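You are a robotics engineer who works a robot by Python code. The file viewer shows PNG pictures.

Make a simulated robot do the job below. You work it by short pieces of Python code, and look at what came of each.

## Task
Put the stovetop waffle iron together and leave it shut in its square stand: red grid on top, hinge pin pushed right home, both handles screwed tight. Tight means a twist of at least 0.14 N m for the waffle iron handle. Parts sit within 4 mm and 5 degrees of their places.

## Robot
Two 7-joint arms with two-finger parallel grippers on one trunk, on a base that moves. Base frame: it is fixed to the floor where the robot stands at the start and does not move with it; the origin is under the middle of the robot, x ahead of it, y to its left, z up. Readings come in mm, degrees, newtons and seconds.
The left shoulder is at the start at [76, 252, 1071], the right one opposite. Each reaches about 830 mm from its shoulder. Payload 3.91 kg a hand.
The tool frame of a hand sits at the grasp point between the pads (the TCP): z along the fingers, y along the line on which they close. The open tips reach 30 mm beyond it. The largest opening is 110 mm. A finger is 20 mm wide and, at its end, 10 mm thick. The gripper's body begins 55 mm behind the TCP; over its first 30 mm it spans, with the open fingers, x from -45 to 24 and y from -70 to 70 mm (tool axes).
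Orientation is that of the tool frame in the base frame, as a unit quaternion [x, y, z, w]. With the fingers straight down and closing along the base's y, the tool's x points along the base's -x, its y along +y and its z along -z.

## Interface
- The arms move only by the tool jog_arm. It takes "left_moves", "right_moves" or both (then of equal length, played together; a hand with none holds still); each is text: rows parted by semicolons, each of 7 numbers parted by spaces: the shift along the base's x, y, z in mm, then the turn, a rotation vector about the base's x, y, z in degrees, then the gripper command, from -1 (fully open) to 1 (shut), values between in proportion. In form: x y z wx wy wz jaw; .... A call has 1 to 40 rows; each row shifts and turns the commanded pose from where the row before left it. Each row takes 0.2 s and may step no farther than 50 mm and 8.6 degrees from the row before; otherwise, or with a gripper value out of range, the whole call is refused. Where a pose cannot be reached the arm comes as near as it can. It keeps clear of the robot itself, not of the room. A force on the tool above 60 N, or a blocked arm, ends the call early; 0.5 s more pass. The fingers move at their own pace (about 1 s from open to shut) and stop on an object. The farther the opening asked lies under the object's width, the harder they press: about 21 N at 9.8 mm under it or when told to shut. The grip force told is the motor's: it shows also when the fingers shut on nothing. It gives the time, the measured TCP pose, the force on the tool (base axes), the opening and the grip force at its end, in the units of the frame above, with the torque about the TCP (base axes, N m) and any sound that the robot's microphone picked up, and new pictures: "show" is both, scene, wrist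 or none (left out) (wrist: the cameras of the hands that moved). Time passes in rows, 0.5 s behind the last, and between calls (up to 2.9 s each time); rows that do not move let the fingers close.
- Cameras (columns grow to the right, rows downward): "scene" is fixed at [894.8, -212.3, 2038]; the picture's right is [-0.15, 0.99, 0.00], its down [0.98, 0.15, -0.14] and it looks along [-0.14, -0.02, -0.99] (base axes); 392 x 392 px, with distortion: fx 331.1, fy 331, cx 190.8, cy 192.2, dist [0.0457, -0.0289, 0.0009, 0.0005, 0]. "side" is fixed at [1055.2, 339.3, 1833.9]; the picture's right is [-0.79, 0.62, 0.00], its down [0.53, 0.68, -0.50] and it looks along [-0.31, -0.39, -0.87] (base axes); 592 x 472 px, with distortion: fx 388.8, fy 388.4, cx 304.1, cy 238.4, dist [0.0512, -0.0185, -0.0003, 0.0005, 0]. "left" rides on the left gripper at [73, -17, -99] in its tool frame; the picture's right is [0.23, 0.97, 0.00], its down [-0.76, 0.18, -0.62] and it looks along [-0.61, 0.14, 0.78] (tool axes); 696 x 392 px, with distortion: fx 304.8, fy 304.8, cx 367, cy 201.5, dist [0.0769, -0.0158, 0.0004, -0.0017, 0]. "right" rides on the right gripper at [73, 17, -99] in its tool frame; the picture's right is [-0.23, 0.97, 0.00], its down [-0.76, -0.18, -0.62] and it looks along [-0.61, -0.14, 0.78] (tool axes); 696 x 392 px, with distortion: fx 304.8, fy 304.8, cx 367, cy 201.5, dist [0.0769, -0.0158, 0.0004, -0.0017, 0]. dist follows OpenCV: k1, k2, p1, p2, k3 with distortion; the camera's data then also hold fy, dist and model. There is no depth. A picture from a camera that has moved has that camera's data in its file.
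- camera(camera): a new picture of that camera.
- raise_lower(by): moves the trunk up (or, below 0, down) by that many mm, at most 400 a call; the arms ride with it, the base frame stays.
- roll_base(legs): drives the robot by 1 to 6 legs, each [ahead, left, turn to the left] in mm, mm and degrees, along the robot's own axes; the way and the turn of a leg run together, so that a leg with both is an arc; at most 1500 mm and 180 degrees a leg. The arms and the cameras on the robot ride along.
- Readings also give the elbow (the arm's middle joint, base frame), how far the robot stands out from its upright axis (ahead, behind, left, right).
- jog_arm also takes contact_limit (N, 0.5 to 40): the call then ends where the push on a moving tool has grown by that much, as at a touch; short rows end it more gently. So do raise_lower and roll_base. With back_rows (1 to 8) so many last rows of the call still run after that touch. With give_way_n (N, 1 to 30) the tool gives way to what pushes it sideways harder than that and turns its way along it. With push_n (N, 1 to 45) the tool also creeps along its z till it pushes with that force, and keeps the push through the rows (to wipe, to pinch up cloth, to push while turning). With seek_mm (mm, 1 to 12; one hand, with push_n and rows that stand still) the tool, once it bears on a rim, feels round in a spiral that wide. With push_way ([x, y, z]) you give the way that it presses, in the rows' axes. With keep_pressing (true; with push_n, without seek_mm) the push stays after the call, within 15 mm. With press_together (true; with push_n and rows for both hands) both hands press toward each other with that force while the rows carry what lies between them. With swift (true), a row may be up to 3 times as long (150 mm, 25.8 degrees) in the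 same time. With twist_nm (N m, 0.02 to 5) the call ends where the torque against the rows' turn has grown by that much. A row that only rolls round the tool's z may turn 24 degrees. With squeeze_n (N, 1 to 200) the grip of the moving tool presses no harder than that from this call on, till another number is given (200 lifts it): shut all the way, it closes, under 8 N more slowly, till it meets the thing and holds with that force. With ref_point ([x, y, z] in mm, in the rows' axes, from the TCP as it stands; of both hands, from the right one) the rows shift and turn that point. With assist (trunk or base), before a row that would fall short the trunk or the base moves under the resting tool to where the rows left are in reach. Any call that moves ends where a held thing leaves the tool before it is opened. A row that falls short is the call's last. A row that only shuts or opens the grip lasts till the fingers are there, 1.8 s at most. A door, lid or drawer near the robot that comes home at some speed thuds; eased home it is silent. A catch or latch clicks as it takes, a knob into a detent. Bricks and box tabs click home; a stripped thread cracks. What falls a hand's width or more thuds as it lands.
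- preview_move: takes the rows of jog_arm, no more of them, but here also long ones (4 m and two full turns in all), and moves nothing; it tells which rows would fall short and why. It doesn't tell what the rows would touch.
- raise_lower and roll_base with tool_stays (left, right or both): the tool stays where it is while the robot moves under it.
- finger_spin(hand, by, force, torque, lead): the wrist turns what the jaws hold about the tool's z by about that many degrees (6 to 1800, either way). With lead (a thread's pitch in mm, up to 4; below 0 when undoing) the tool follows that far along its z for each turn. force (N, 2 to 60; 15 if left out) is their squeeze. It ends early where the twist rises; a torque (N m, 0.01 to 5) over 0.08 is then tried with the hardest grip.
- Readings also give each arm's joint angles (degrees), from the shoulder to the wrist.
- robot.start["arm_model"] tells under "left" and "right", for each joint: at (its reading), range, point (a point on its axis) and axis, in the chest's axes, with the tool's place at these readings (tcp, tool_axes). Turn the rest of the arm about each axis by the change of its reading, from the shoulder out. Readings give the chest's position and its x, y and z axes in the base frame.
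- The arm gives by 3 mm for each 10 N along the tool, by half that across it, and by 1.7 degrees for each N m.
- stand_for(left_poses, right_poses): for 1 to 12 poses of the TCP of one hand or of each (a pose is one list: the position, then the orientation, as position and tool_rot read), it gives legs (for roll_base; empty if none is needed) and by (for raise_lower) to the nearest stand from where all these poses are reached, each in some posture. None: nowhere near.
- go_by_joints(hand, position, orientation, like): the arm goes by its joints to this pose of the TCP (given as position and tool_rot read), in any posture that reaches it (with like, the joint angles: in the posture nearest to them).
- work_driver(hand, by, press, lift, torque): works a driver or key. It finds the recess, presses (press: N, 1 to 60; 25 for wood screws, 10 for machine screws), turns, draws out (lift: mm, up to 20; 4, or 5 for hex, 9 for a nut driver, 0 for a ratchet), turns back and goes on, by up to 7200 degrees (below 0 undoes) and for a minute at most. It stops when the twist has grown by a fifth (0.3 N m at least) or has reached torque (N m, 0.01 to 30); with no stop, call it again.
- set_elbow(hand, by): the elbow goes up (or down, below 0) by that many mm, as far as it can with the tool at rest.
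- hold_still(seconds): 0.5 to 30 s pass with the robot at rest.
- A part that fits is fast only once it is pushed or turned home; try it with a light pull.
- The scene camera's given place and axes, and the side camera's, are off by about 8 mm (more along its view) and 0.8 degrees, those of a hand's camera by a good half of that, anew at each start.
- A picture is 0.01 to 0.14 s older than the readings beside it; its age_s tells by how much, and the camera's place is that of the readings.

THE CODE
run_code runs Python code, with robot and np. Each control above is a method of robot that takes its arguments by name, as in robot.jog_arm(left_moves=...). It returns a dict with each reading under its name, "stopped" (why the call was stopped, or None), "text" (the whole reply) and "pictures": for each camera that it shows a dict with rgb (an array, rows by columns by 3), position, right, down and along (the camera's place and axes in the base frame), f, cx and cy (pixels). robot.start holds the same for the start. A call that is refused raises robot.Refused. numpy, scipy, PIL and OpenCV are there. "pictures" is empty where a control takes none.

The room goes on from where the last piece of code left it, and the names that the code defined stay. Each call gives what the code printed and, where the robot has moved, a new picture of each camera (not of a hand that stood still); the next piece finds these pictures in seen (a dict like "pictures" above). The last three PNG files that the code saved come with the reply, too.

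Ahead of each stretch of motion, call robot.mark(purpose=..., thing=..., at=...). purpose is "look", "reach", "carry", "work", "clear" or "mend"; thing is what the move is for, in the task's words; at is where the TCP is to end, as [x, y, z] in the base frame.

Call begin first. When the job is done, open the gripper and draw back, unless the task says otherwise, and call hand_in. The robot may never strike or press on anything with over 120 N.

Request:
begin()

```text
The code runs in /workdir/runs/start0.
clock: 0.0
left_position: [404.3, 151.0, 1049.2]
left_tool_rot: [-0.001, 1.0, 0.001, 0.0]
left_ft_force: [-0.1, 0.8, 0.1]
left_torque: [0.01, 0.0, -0.03]
left_finger_gap: 109.7
left_grasp_force: 0.0
left_joint angles: [132.4, 38.1, -70.9, 117.6, 110.3, -108.2, 84.3]
left_elbow: [345.6, 436.4, 1133.0]
right_position: [405.4, -151.4, 1132.3]
right_tool_rot: [0.0, 1.0, 0.0, 0.0]
right_ft_force: [-0.4, 0.0, 0.0]
right_torque: [-0.03, -0.01, -0.02]
right_finger_gap: 110.1
right_grasp_force: 0.0
right_joint angles: [141.2, 34.4, -67.5, 107.7, -62.0, 115.2, -97.0]
right_elbow: [346.0, -416.3, 1177.8]
trunk travel left (down, up): [-334.0, 180.0]
robot x, y, heading: [0.7, 2.3, -0.1]
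stands out: [454.0, 310.0, 507.0, 489.0]
chest position: [59.1, 0.9, 1082.0]
chest axes: [[0.8508, 0.0, -0.5255], [0.0, 1.0, 0.0], [0.5255, 0.0, 0.8508]]
at 0 s; pictures: scene, right, left, side
```

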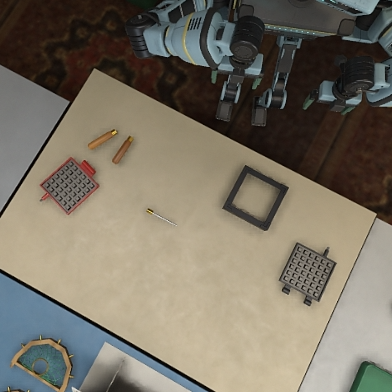

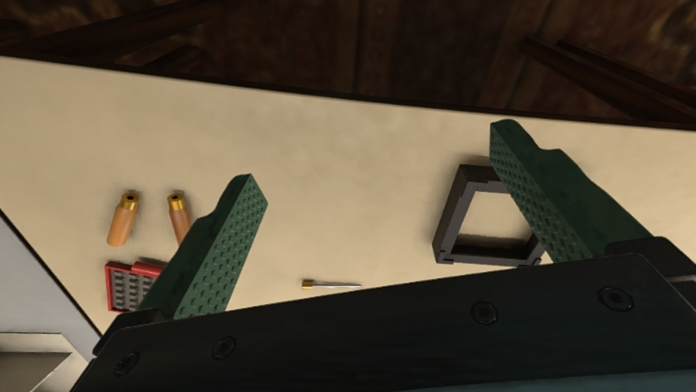

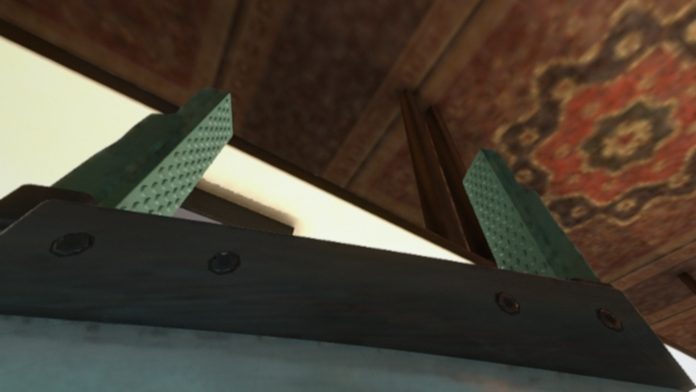

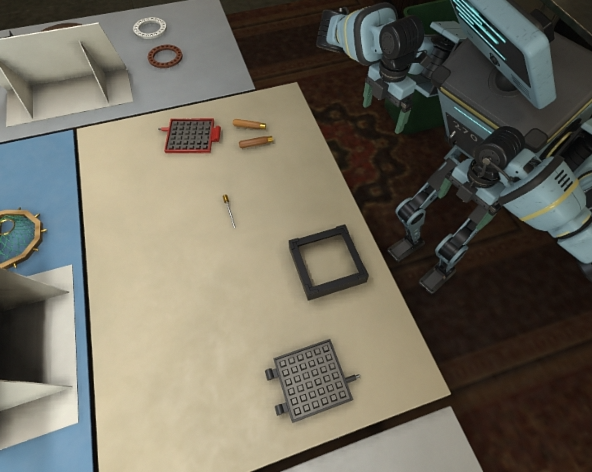

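```python
from PIL import Image
import cv2
print(robot.start.keys())
P=robot.start['pictures']
for k,v in P.items():
    print(k,{a:b for a,b in v.items() if a!='rgb'})
def crop(pic,x0,y0,x1,y1,s,name):
    im=Image.fromarray(pic['rgb'] if isinstance(pic,dict) else pic).crop((x0,y0,x1,y1)).resize((int((x1-x0)*s),int((y1-y0)*s)),Image.BICUBIC); im.save(name)
crop(P['side'],250,210,390,440,5,'a.png')
crop(P['side'],145,100,295,240,7,'b.png')
crop(P['scene'],20,110,360,320,3.5,'c.png')
print(robot.start['arm_model'])
```

```text
dict_keys(['stopped', 'text', 'clock', 'left_position', 'left_tool_rot', 'left_ft_force', 'left_torque', 'left_finger_gap', 'left_grasp_force', 'left_joint angles', 'left_elbow', 'right_position', 'right_tool_rot', 'right_ft_force', 'right_torque', 'right_finger_gap', 'right_grasp_force', 'right_joint angles', 'right_elbow', 'trunk travel left (down, up)', 'robot x, y, heading', 'stands out', 'chest position', 'chest axes', 'pictures', 'arm_model'])
scene {'position': array([ 894.8, -212.3, 2038. ]), 'right': array([-0.15  ,  0.9887,  0.    ]), 'down': array([ 0.9785,  0.1485, -0.143 ]), 'along': array([-0.1414, -0.0215, -0.9897]), 'f': 331.1, 'cx': 190.8, 'cy': 192.2, 'fy': 331.0, 'dist': array([ 0.0457, -0.0289,  0.0009,  0.0005,  0.    ]), 'model': 'radial', 'age_s': 0.11}
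right {'position': array([ 330.1, -133.1, 1231.5]), 'right': array([ 2.276e-01,  9.737e-01, -9.000e-04]), 'down': array([ 0.7622, -0.1776,  0.6225]), 'along': array([ 0.606 , -0.1424, -0.7827]), 'f': 304.8, 'cx': 367.0, 'cy': 201.5, 'fy': 304.8, 'dist': array([ 0.0769, -0.0158,  0.0004, -0.0017,  0.    ]), 'model': 'radial', 'age_s': 0.128}
left {'position': array([ 332.8,  133.3, 1147.4]), 'right': array([-2.293e-01,  9.734e-01,  2.000e-04]), 'down': array([0.7616, 0.1792, 0.6229]), 'along': array([ 0.6062,  0.143 , -0.7824]), 'f': 304.8, 'cx': 367.0, 'cy': 201.5, 'fy': 304.8, 'dist': array([ 0.0769, -0.0158,  0.0004, -0.0017,  0.    ]), 'model': 'radial', 'age_s': 0.133}
side {'position': array([1055.2,  339.3, 1833.9]), 'right': array([-0.7875,  0.6163,  0.    ]), 'down': array([ 0.5336,  0.6819, -0.5004]), 'along': array([-0.3084, -0.3941, -0.8658]), 'f': 388.8, 'cx': 304.1, 'cy': 238.4, 'fy': 388.4, 'dist': array([ 0.0512, -0.0185, -0.0003,  0.0005,  0.    ]), 'model': 'radial', 'age_s': 0.105}
{'left': {'at': [132.4, 38.12, -70.89, 117.64, 110.26, -108.23, 84.31], 'range': [[-66.0, 170.0], [-23.0, 147.0], [-147.0, 147.0], [2.0, 144.0], [-164.0, 164.0], [-115.0, 115.0], [-172.0, 172.0]], 'point': [[20.0, 182.0, 0.0], [20.0, 252.0, 0.0], [78.0, 313.6, 53.0], [219.7, 435.1, 195.6], [229.8, 348.3, 249.7], [212.4, 150.9, 315.8], [241.3, 150.9, 269.0]], 'axis': [[0.0, -1.0, 0.0], [-0.6743, 0.0, 0.7385], [-0.581, -0.6173, -0.5305], [0.7864, -0.2576, -0.5615], [0.0835, 0.9449, -0.3165], [-0.8466, -0.1003, -0.5228], [-0.5255, 0.0004, 0.8508]], 'slides': [False, False, False, False, False, False, False], 'tcp': [312.2, 150.8, 154.1], 'tool_axes': [[-0.8508, -0.0012, -0.5254], [-0.0008, 1.0, -0.001], [0.5255, -0.0004, -0.8508]]}, 'right': {'at': [141.15, 34.4, -67.53, 107.71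, -62.05, 115.16, -97.04], 'range': [[-66.0, 170.0], [-23.0, 147.0], [-147.0, 147.0], [2.0, 144.0], [-164.0, 164.0], [-115.0, 115.0], [-172.0, 172.0]], 'point': [[20.0, -182.0, 0.0], [20.0, -252.0, 0.0], [71.7, -308.4, 64.2], [193.1, -417.1, 233.3], [195.5, -338.0, 298.8], [168.6, -150.4, 386.6], [197.5, -150.4, 339.8]], 'axis': [[0.0, -1.0, 0.0], [0.7788, 0.0, -0.6272], [0.5176, -0.5649, 0.6426], [-0.8551, -0.3153, 0.4115], [-0.129, 0.8983, 0.4201], [-0.8444, 0.1226, -0.5215], [0.5255, 0.0, -0.8508]], 'slides': [False, False, False, False, False, False, False], 'tcp': [268.4, -150.4, 224.9], 'tool_axes': [[-0.8508, 0.0, -0.5255], [0.0, 1.0, 0.0001], [0.5255, 0.0, -0.8508]]}}
at 0 s; pictures: a.png, b.png, c.png
```

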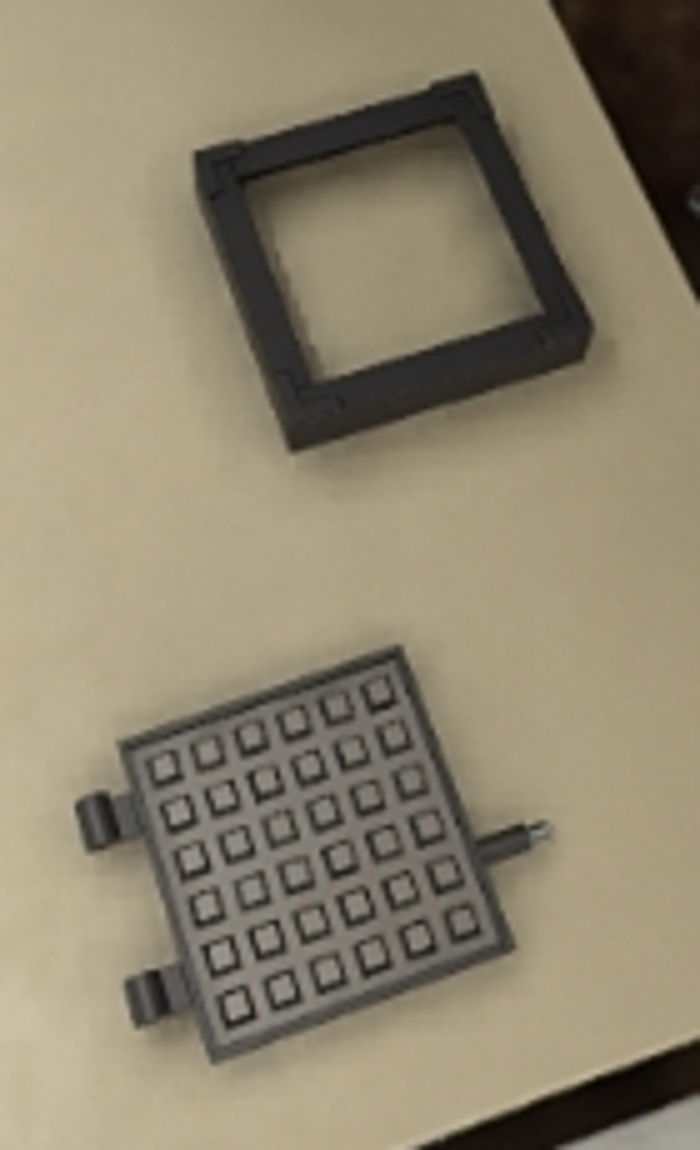

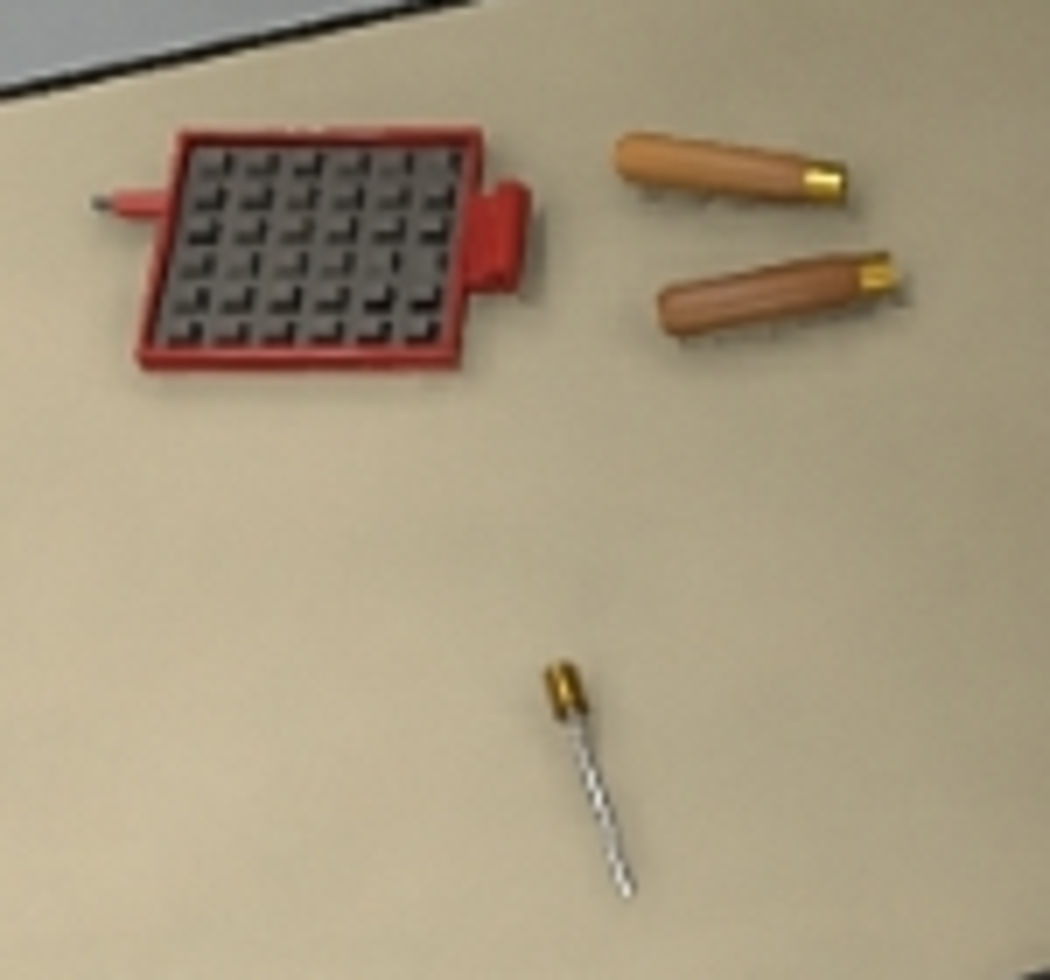

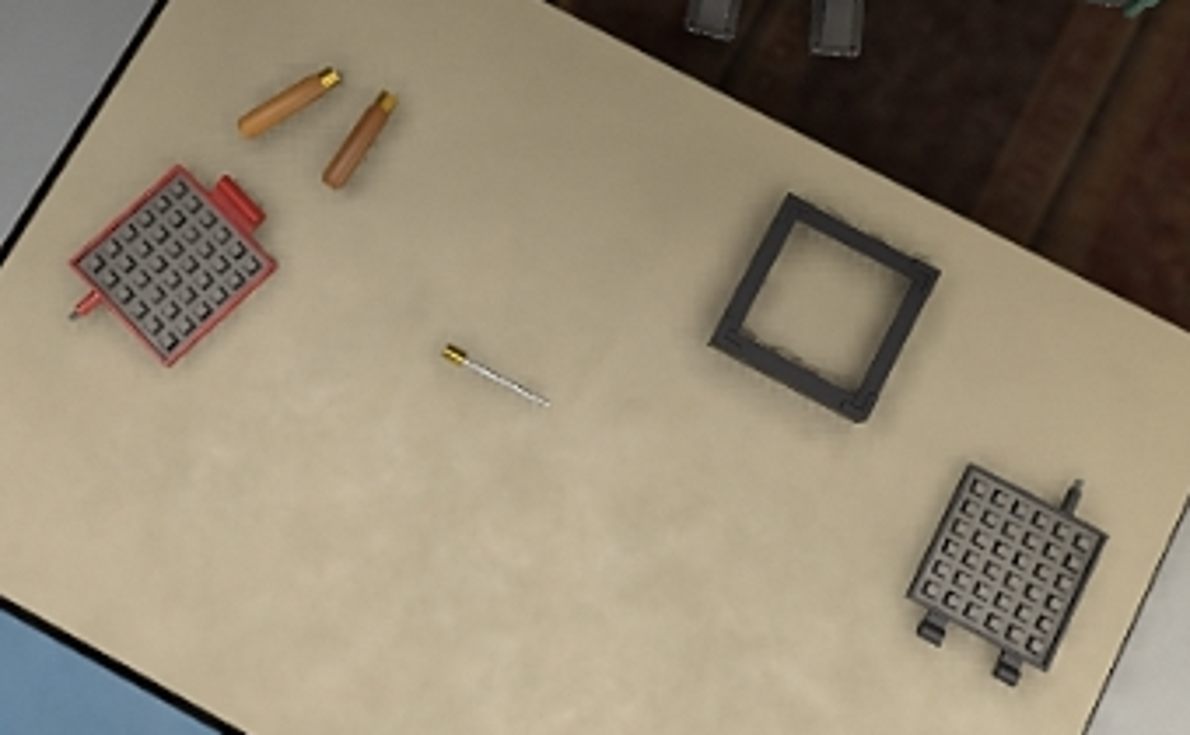

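```python
from scipy.spatial.transform import Rotation as Rot
from scipy.optimize import least_squares
np.set_printoptions(precision=2,suppress=True,linewidth=160)
def Kof(c): return np.array([[c['f'],0,c['cx']],[0,c['fy'],c['cy']],[0,0,1.]])
def Rof(c): return np.array([c['right'],c['down'],c['along']])
def ray(c,uv):
    n=cv2.undistortPoints(np.array([[uv]],float),Kof(c),np.array(c['dist']))[0,0]
    d=Rof(c).T@np.array([n[0],n[1],1.]); return np.array(c['position'],float),d/np.linalg.norm(d)
def proj(c,X):
    X=np.atleast_2d(X).astype(float)
    q=(X-c['position'])@Rof(c).T
    return cv2.projectPoints(q,np.zeros(3),np.zeros(3),Kof(c),np.array(c['dist']))[0][:,0,:]
def onz(c,uv,z):
    o,d=ray(c,uv); return o+d*(z-o[2])/d[2]
def tri(*obs):
    A=np.zeros((3,3));b=np.zeros(3);rs=[]
    for c,uv in obs:
        o,d=ray(c,uv);M=np.eye(3)-np.outer(d,d);A+=M;b+=M@o;rs.append((o,M))
    X=np.linalg.solve(A,b); return X,[round(float(np.linalg.norm(M@(X-o))),1) for o,M in rs]
def avg(cam,n=8):
    ps=[robot.camera(camera=cam)['pictures'][cam] for _ in range(n)]
    c=dict(ps[-1]); c['rgbf']=np.mean([p['rgb'].astype(float) for p in ps],0); c['rgb']=np.clip(c['rgbf']+.5,0,255).astype(np.uint8); return c
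S0={k:avg(k,10) for k in ['scene','side','right','left']}
from PIL import ImageDraw
def crop(pic,x0,y0,x1,y1,s,name,gamma=1,pts=None,lines=None,step=None):
    a=pic.get('rgbf',pic['rgb']).astype(np.float32)
    a=255*(np.clip(a,0,255)/255)**gamma
    M=np.array([[s,0,-(x0)*s],[0,s,-(y0)*s]],float)
    b=cv2.warpAffine(a,M,(int((x1-x0)*s),int((y1-y0)*s)),flags=cv2.INTER_CUBIC)
    im=Image.fromarray(np.clip(b,0,255).astype(np.uint8)); d=ImageDraw.Draw(im)
    if pts is not None:
        for u,v in pts:
            x,y=(u-x0)*s,(v-y0)*s; d.line([x-4,y,x+4,y],fill=(0,255,0)); d.line([x,y-4,x,y+4],fill=(0,255,0))
    if lines is not None:
        for L in lines:
            d.line([((u-x0)*s,(v-y0)*s) for u,v in L],fill=(0,255,255))
    im.save(name)
crop(S0['side'],275,215,385,310,10,'a.png',.55)
crop(S0['scene'],215,155,300,240,12,'b.png',.55)
crop(S0['right'],420,150,560,280,8,'c.png',.55)
```

```text
at 0 s; pictures: a.png, b.png, c.png
```

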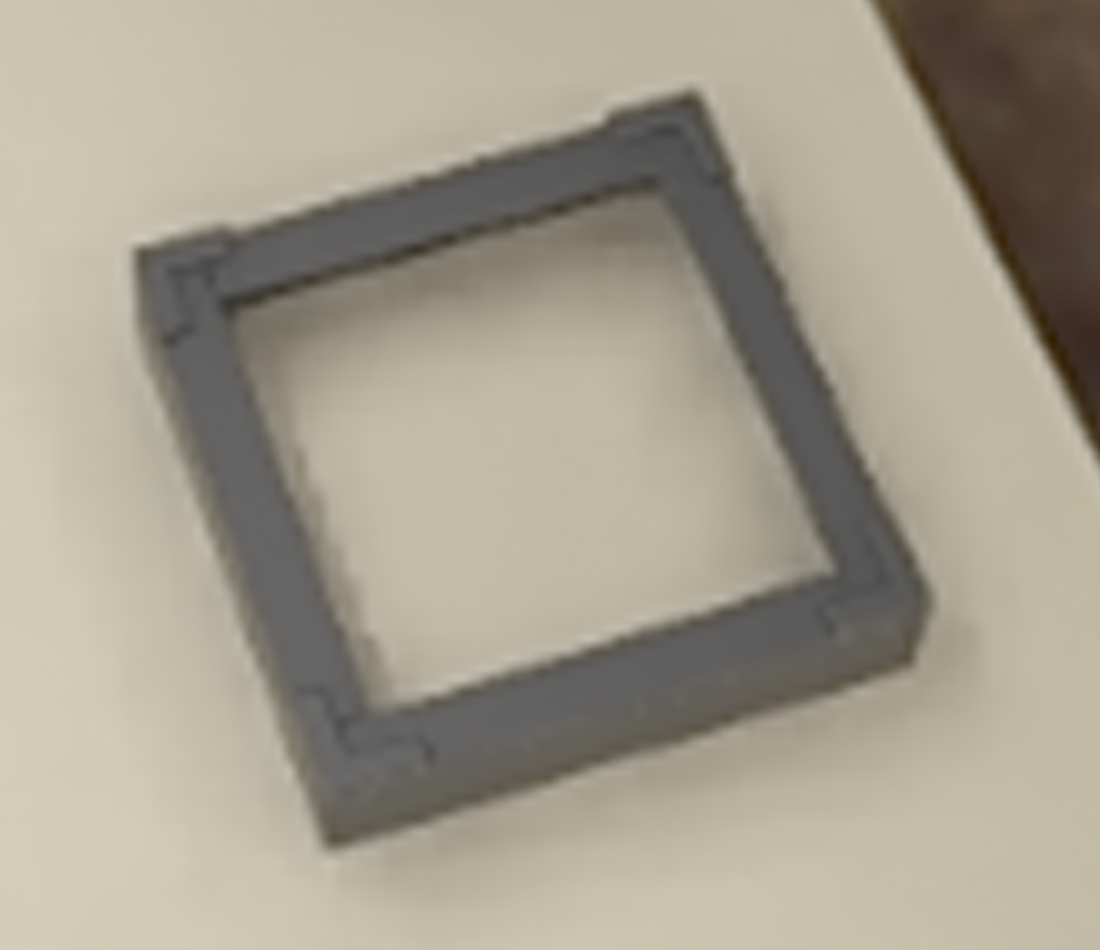

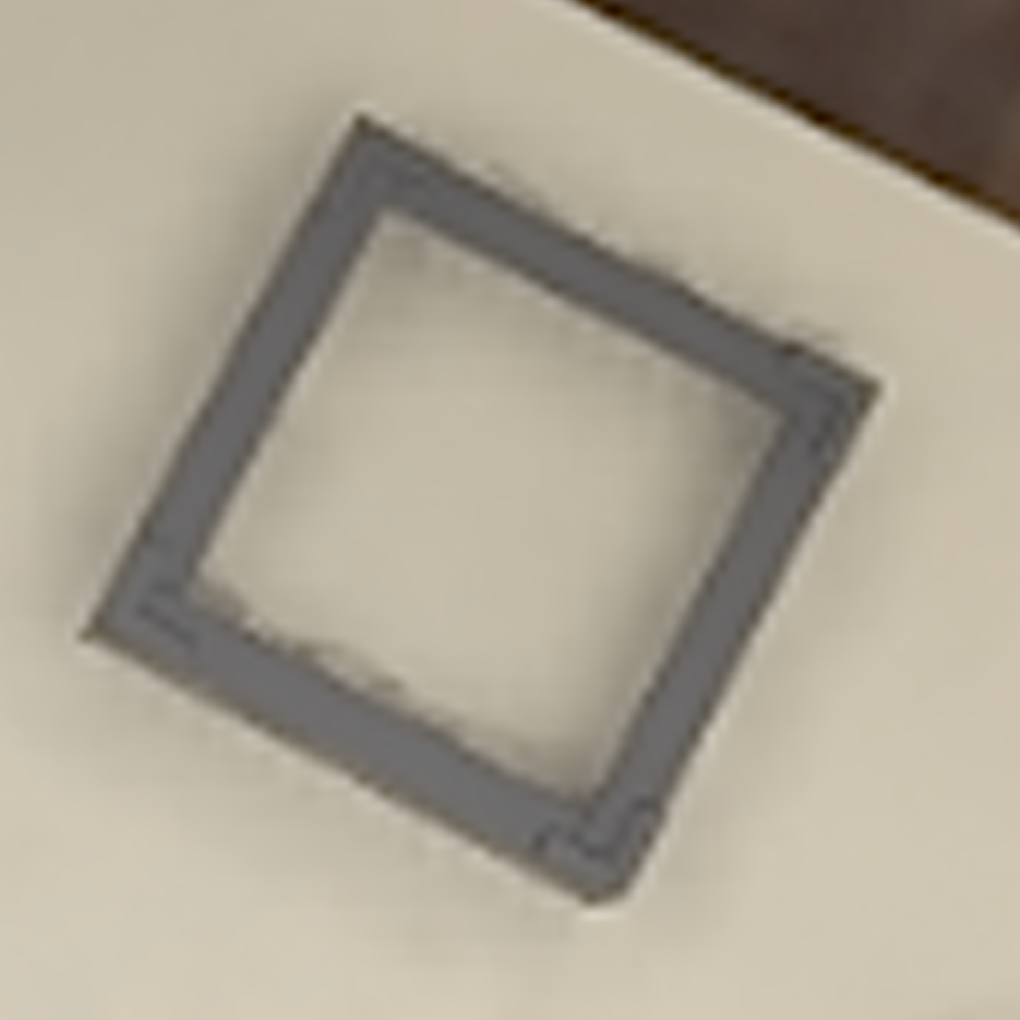

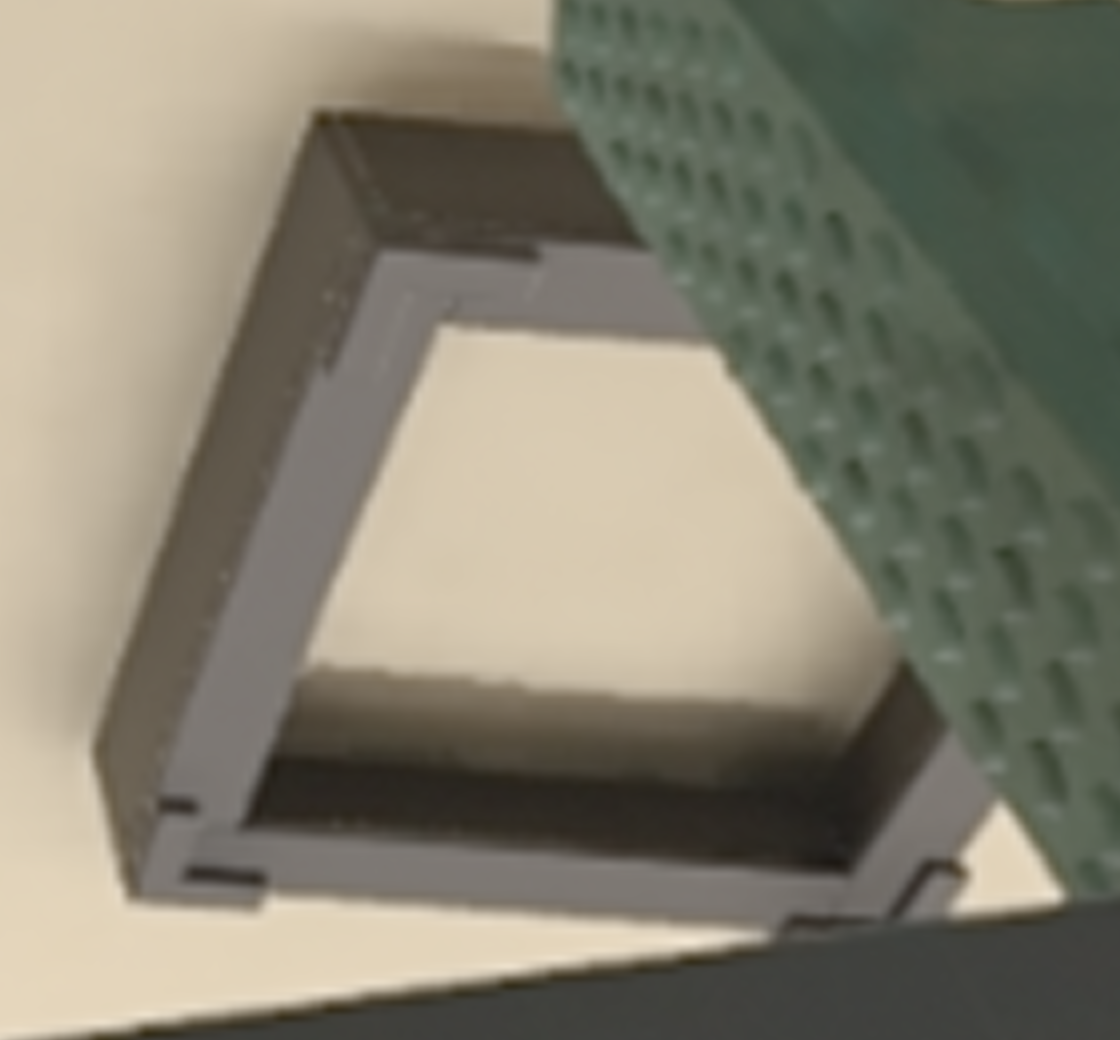

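```python
crop(S0['side'],150,105,285,170,9,'a.png',.7)
crop(S0['scene'],30,120,145,225,10,'b.png',.7)
crop(S0['right'],90,180,210,325,8,'c.png',.7)
```

```text
at 0 s; pictures: a.png, b.png, c.png
```

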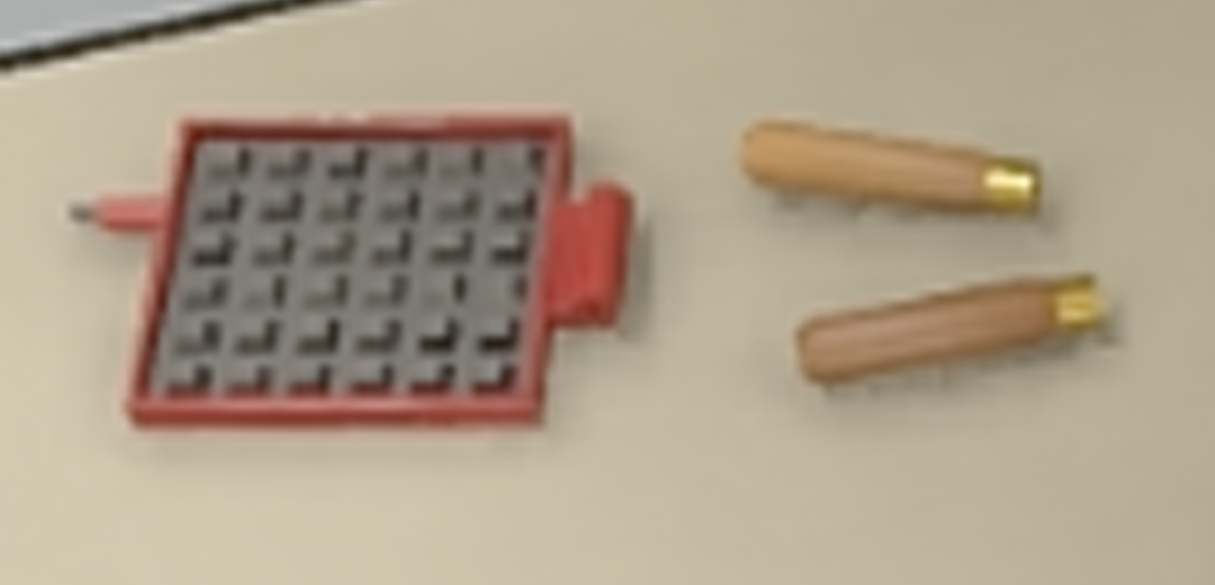

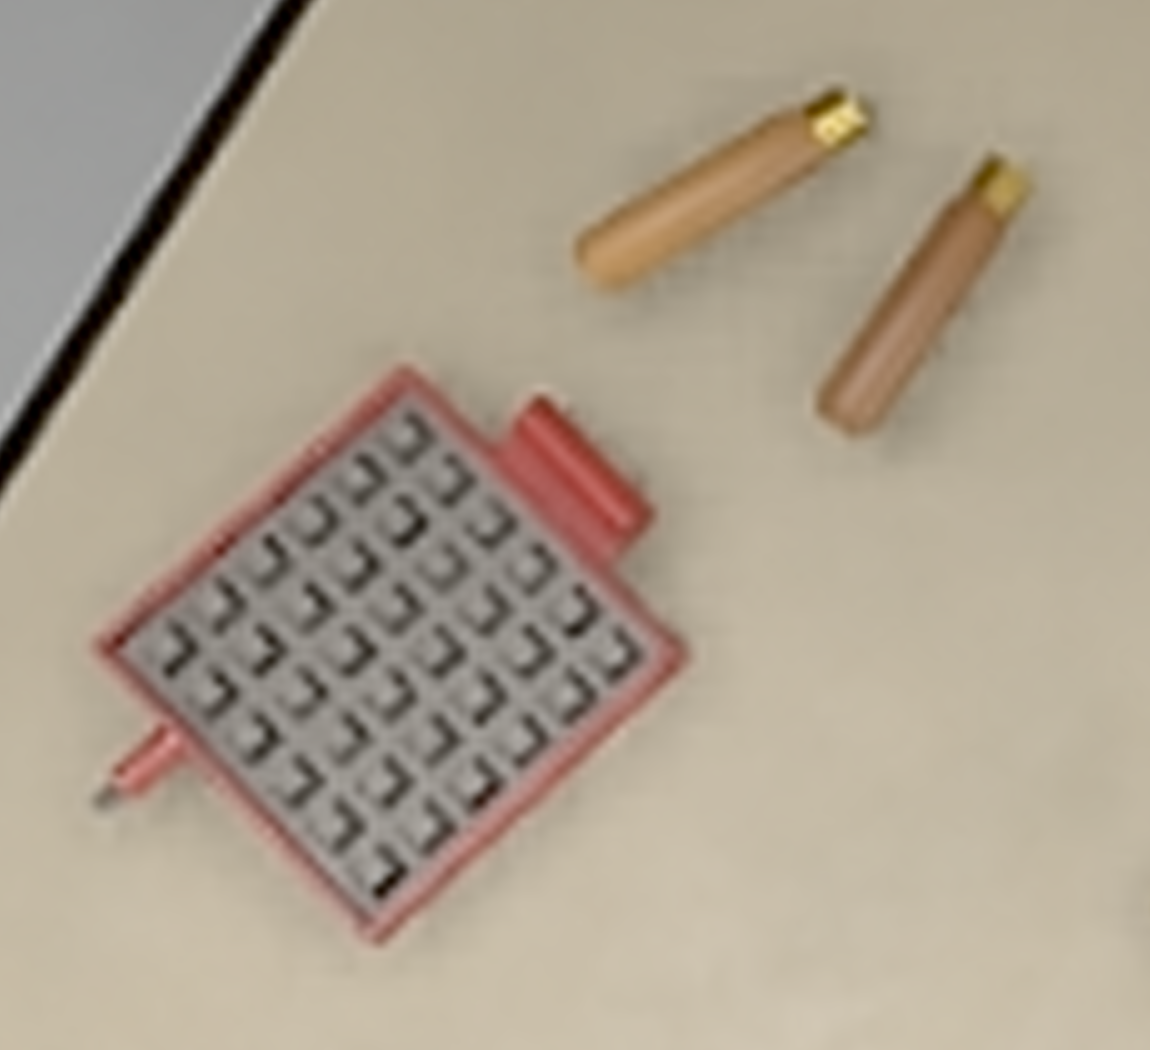

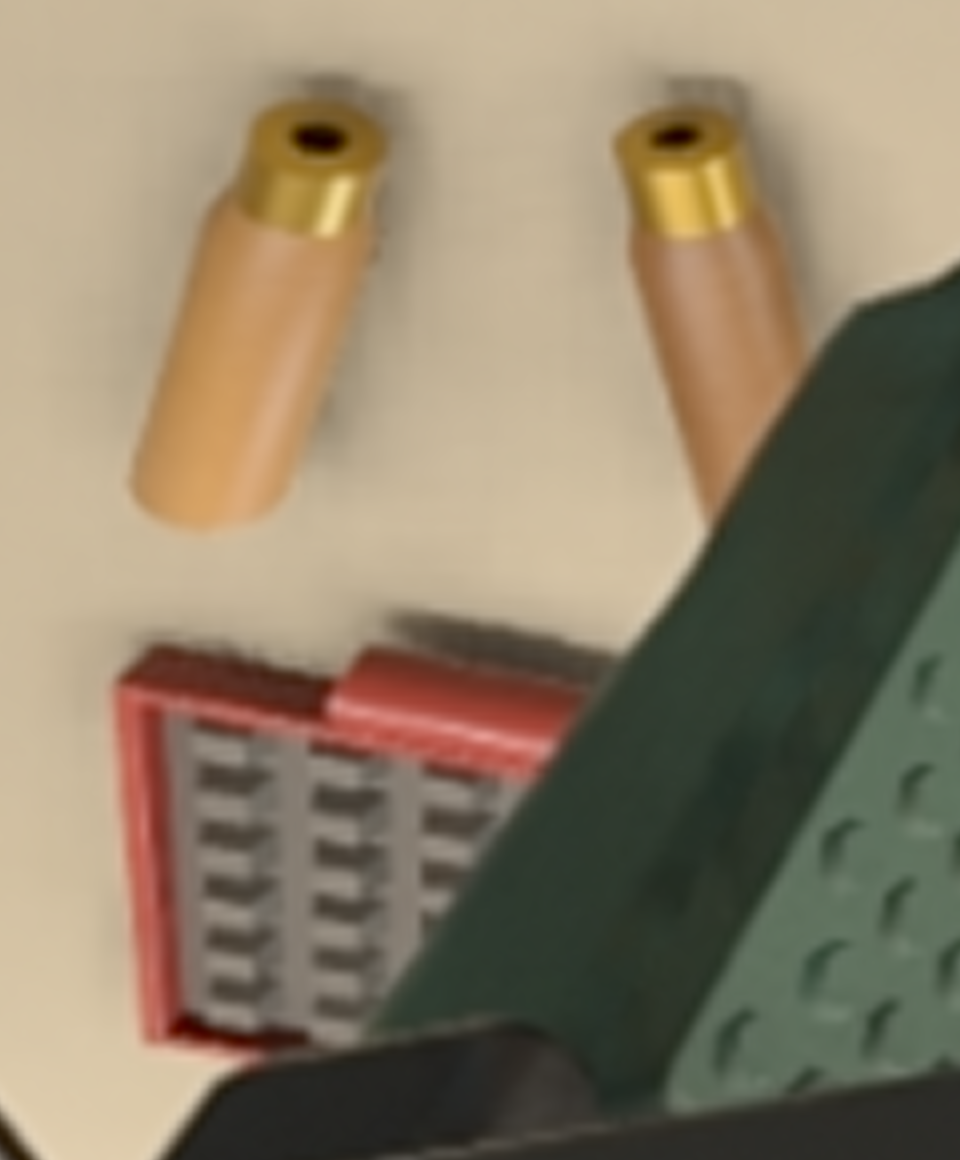

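```python
crop(S0['side'],255,330,370,430,10,'a.png',.7)
crop(S0['scene'],270,232,345,315,13,'b.png',.7)
crop(S0['right'],290,265,375,305,12,'c.png',.7)
```

```text
at 0 s; pictures: a.png, b.png, c.png
```

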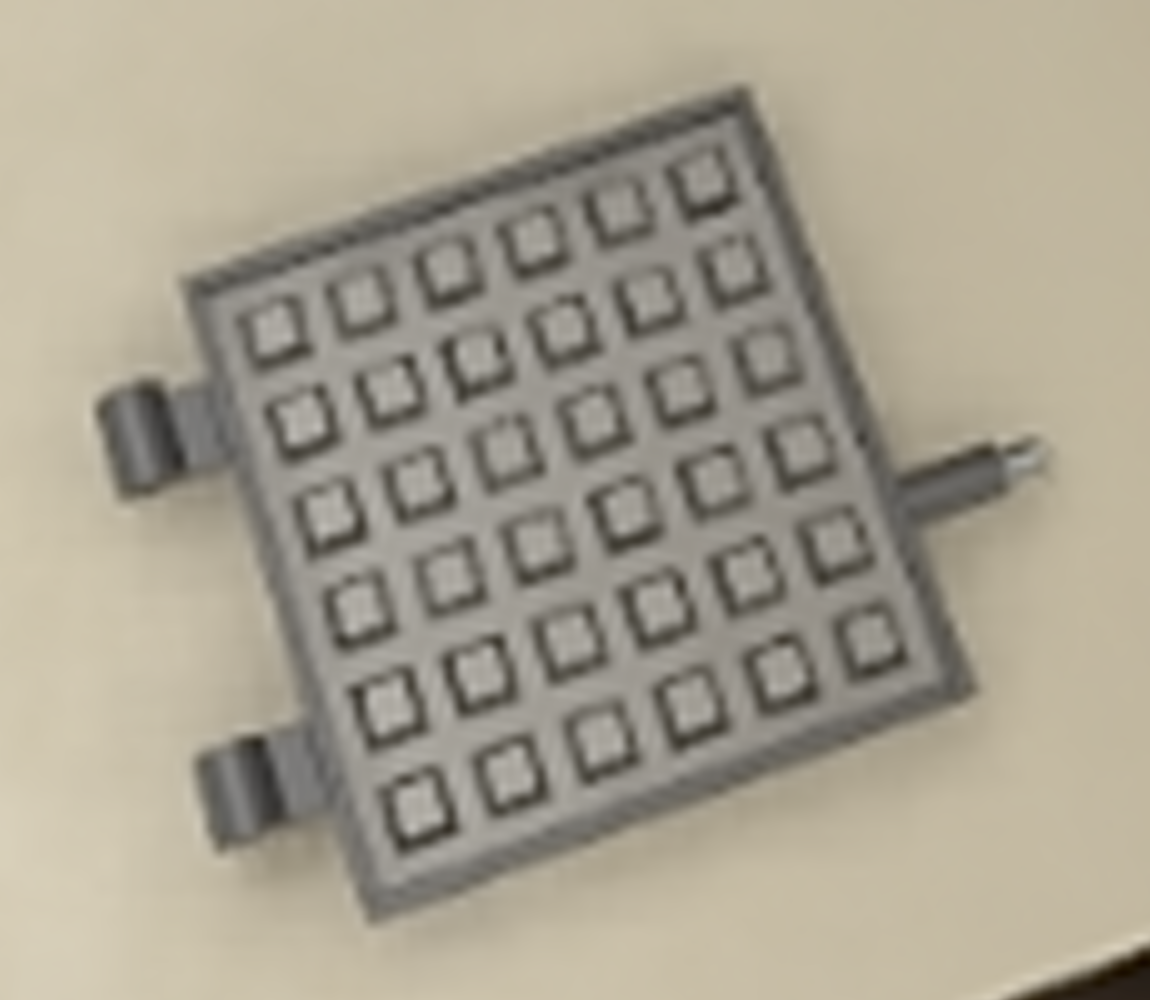

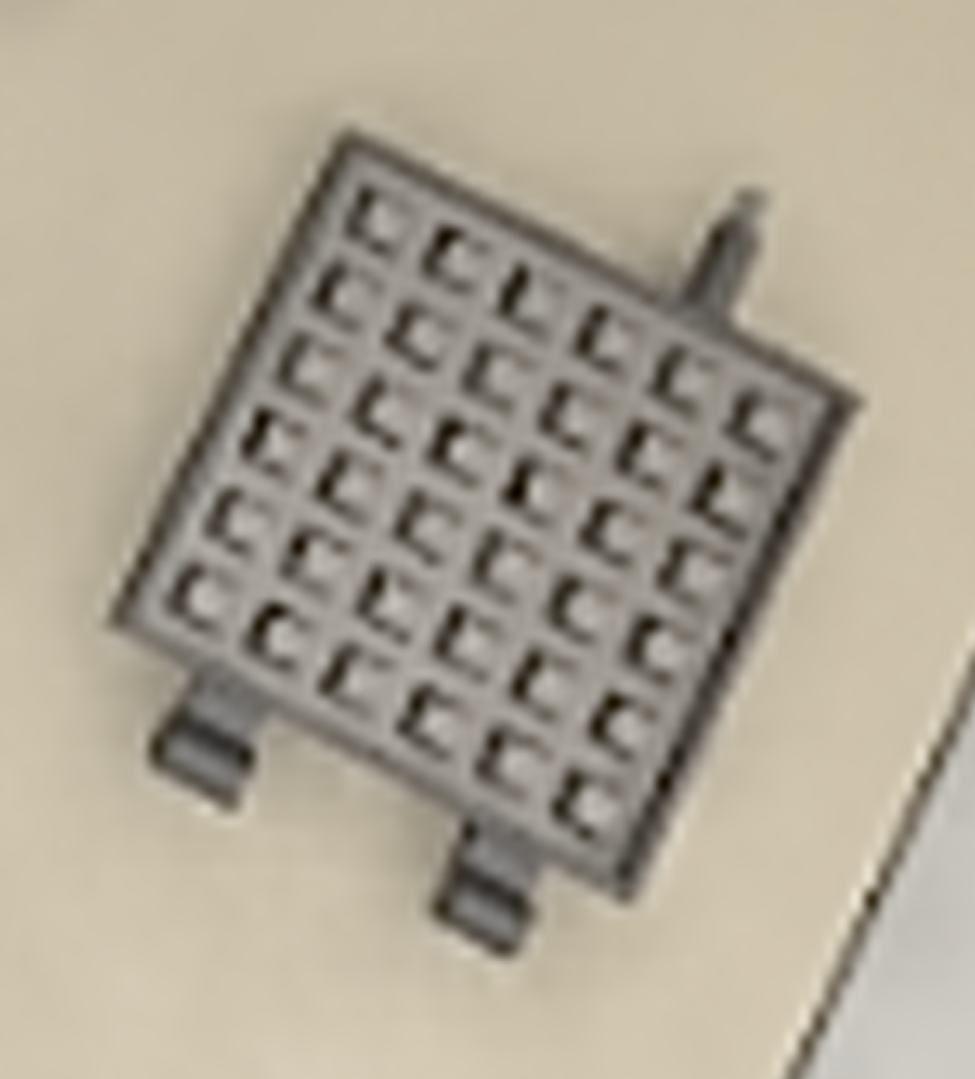

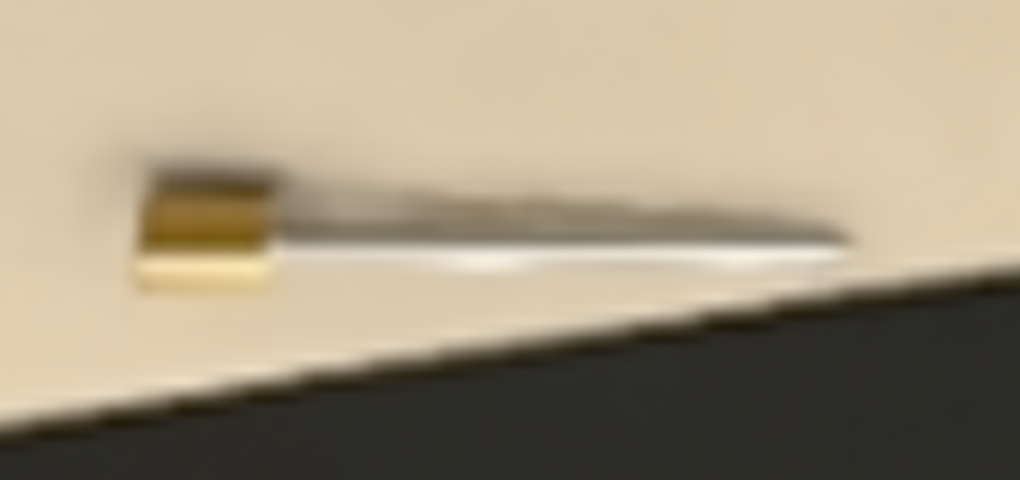

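```python
def U(x0,y0,s): return lambda X,Y:(x0+X/s,y0+Y/s)
sd,sc,rc,lc=S0['side'],S0['scene'],S0['right'],S0['left']
a1,b1,c1=U(275,215,10),U(215,155,12),U(420,150,8)
a2,b2,c2=U(150,105,9),U(30,120,10),U(90,180,8)
a3,b3,c3=U(255,330,10),U(270,232,13),U(290,265,12)
obs={
'st_nearR_top':[('side',a1(697,88)),('scene',b1(360,112)),('right',c1(381,251))],
'st_farR_top':[('side',a1(133,250)),('scene',b1(108,620)),('right',c1(133,897))],
'st_nearL_top':[('side',a1(935,603)),('scene',b1(884,385))],
'st_farR_bot':[('scene',b1(78,636)),('right',c1(92,757))],
'red_hingeR':[('side',a2(570,118)),('scene',b2(403,364)),('right',c2(115,686))],
'red_studR':[('side',a2(184,118)),('scene',b2(92,648)),('right',c2(145,1043))],
'red_studL':[('side',a2(130,408)),('scene',b2(374,946))],
'red_hingeL':[('side',a2(543,408)),('scene',b2(686,655))],
'red_stud':[('side',a2(68,213)),('scene',b2(96,803))],
'h1_hole':[('side',a2(1038,186)),('scene',b2(860,106)),('right',c2(320,138))],
'h2_hole':[('side',a2(1102,298)),('scene',b2(1015,165)),('right',c2(677,135))],
'h1_end':[('side',a2(743,152)),('scene',b2(587,270))],
'h2_end':[('side',a2(800,354)),('scene',b2(835,426))],
'g_studR':[('side',a3(748,84)),('scene',b3(347,126))],
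'g_studL':[('side',a3(980,690)),('scene',b3(864,398))],
'g_hingeL':[('side',a3(372,925)),('scene',b3(628,905))],
'g_hingeR':[('side',a3(180,278)),('scene',b3(110,622))],
'g_stud':[('side',a3(1043,453)),('scene',b3(754,190))],
'pin_head':[('side',(224.5,194.5)),('scene',(146.6,209.3)),('right',c3(140,240))],
'pin_tip':[('side',(234.5,227.8)),('scene',(176.7,225.3)),('right',c3(852,248))],
}
X0={}
for k,v in obs.items():
    X0[k],e=tri(*[(S0[c],uv) for c,uv in v]); print(k,X0[k],e)
n=np.linalg.norm
for a,b in [('st_nearR_top','st_farR_top'),('st_nearR_top','st_nearL_top'),('red_hingeR','red_studR'),('red_hingeR','red_hingeL'),('g_studR','g_studL'),('g_studR','g_hingeR'),('h1_hole','h1_end'),('h2_hole','h2_end'),('pin_head','pin_tip')]:
    d=X0[b]-X0[a];print(a,b,n(d),np.degrees(np.arctan2(d[1],d[0])))
for nm,o in {'tc1':[(sd,(297,82)),(sc,(94.5,67.5))],'tc2':[(sd,(450,395)),(sc,(376,213))],'tc3':[(sd,(77,129))]}.items():
    print(nm, tri(*o) if len(o)>1 else onz(*o[0],800))
```

```text
st_nearR_top [597.69 -57.91 883.83] [2.9, 5.4, 4.6]
st_farR_top [ 758.7  -113.45  883.97] [4.1, 4.5, 3.9]
st_nearL_top [656.48 101.6  885.23] [4.3, 4.3]
st_farR_bot [ 763.72 -115.32  835.2 ] [3.8, 3.8]
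red_hingeR [ 658.22 -691.79  853.75] [3.4, 2.9, 1.4]
red_studR [ 777.62 -779.95  855.74] [3.3, 3.2, 1.6]
red_studL [ 867.13 -658.45  855.39] [4.1, 4.1]
red_hingeL [ 746.48 -570.79  850.45] [4.6, 4.6]
red_stud [ 833.49 -771.95  844.44] [1.5, 1.5]
h1_hole [ 535.12 -547.5   852.7 ] [2.5, 3.6, 1.3]
h2_hole [ 549.08 -486.4   851.51] [2.5, 2.9, 0.6]
h1_end [ 613.91 -633.87  852.31] [1.7, 1.7]
h2_end [ 656.17 -532.99  852.25] [3.5, 3.5]
g_studR [838.53 160.53 847.42] [5.1, 5.1]
g_studL [888.44 302.67 850.88] [5.8, 5.8]
g_hingeL [1029.56  254.28  844.  ] [5.2, 5.2]
g_hingeR [979.43 110.83 846.69] [4.2, 4.2]
g_stud [838.56 272.34 842.47] [5.1, 5.1]
pin_head [ 806.87 -383.82  850.31] [4.1, 4.0, 3.4]
pin_tip [ 846.87 -268.66  842.28] [3.6, 4.0, 1.8]
st_nearR_top st_farR_top 170.3167873072977 -19.032861901770165
st_nearR_top st_nearL_top 170.00058472815442 69.76743556473653
red_hingeR red_studR 148.43903486560598 -36.43925953806945
red_hingeR red_hingeL 149.8112452966237 53.89194944112228
g_studR g_studL 150.6913716594999 70.65181935909625
g_studR g_hingeR 149.41492103429638 -19.42900119332732
h1_hole h1_end 116.90829997872758 -47.6270188194062
h2_hole h2_end 116.79109240935144 -23.510981439893218
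pin_head pin_tip 122.17413135049426 70.84473700602406
tc1 (array([ 296.36, -677.66,  834.79]), [2.0, 2.0])
tc2 (array([692.78, 437.14, 827.7 ]), [3.8, 3.8])
tc3 [1049.83 -992.36  800.  ]
at 0 s; pictures: none, as the robot has not moved
```

```python
crop(S0['side'],300,0,592,320,3.6,'a.png',.6)
crop(S0['scene'],110,0,392,150,4.2,'b.png',.6)
crop(S0['left'],0,0,696,392,1.8,'c.png',.6)
```

```text
at 0 s; pictures: a.png, b.png, c.png
```

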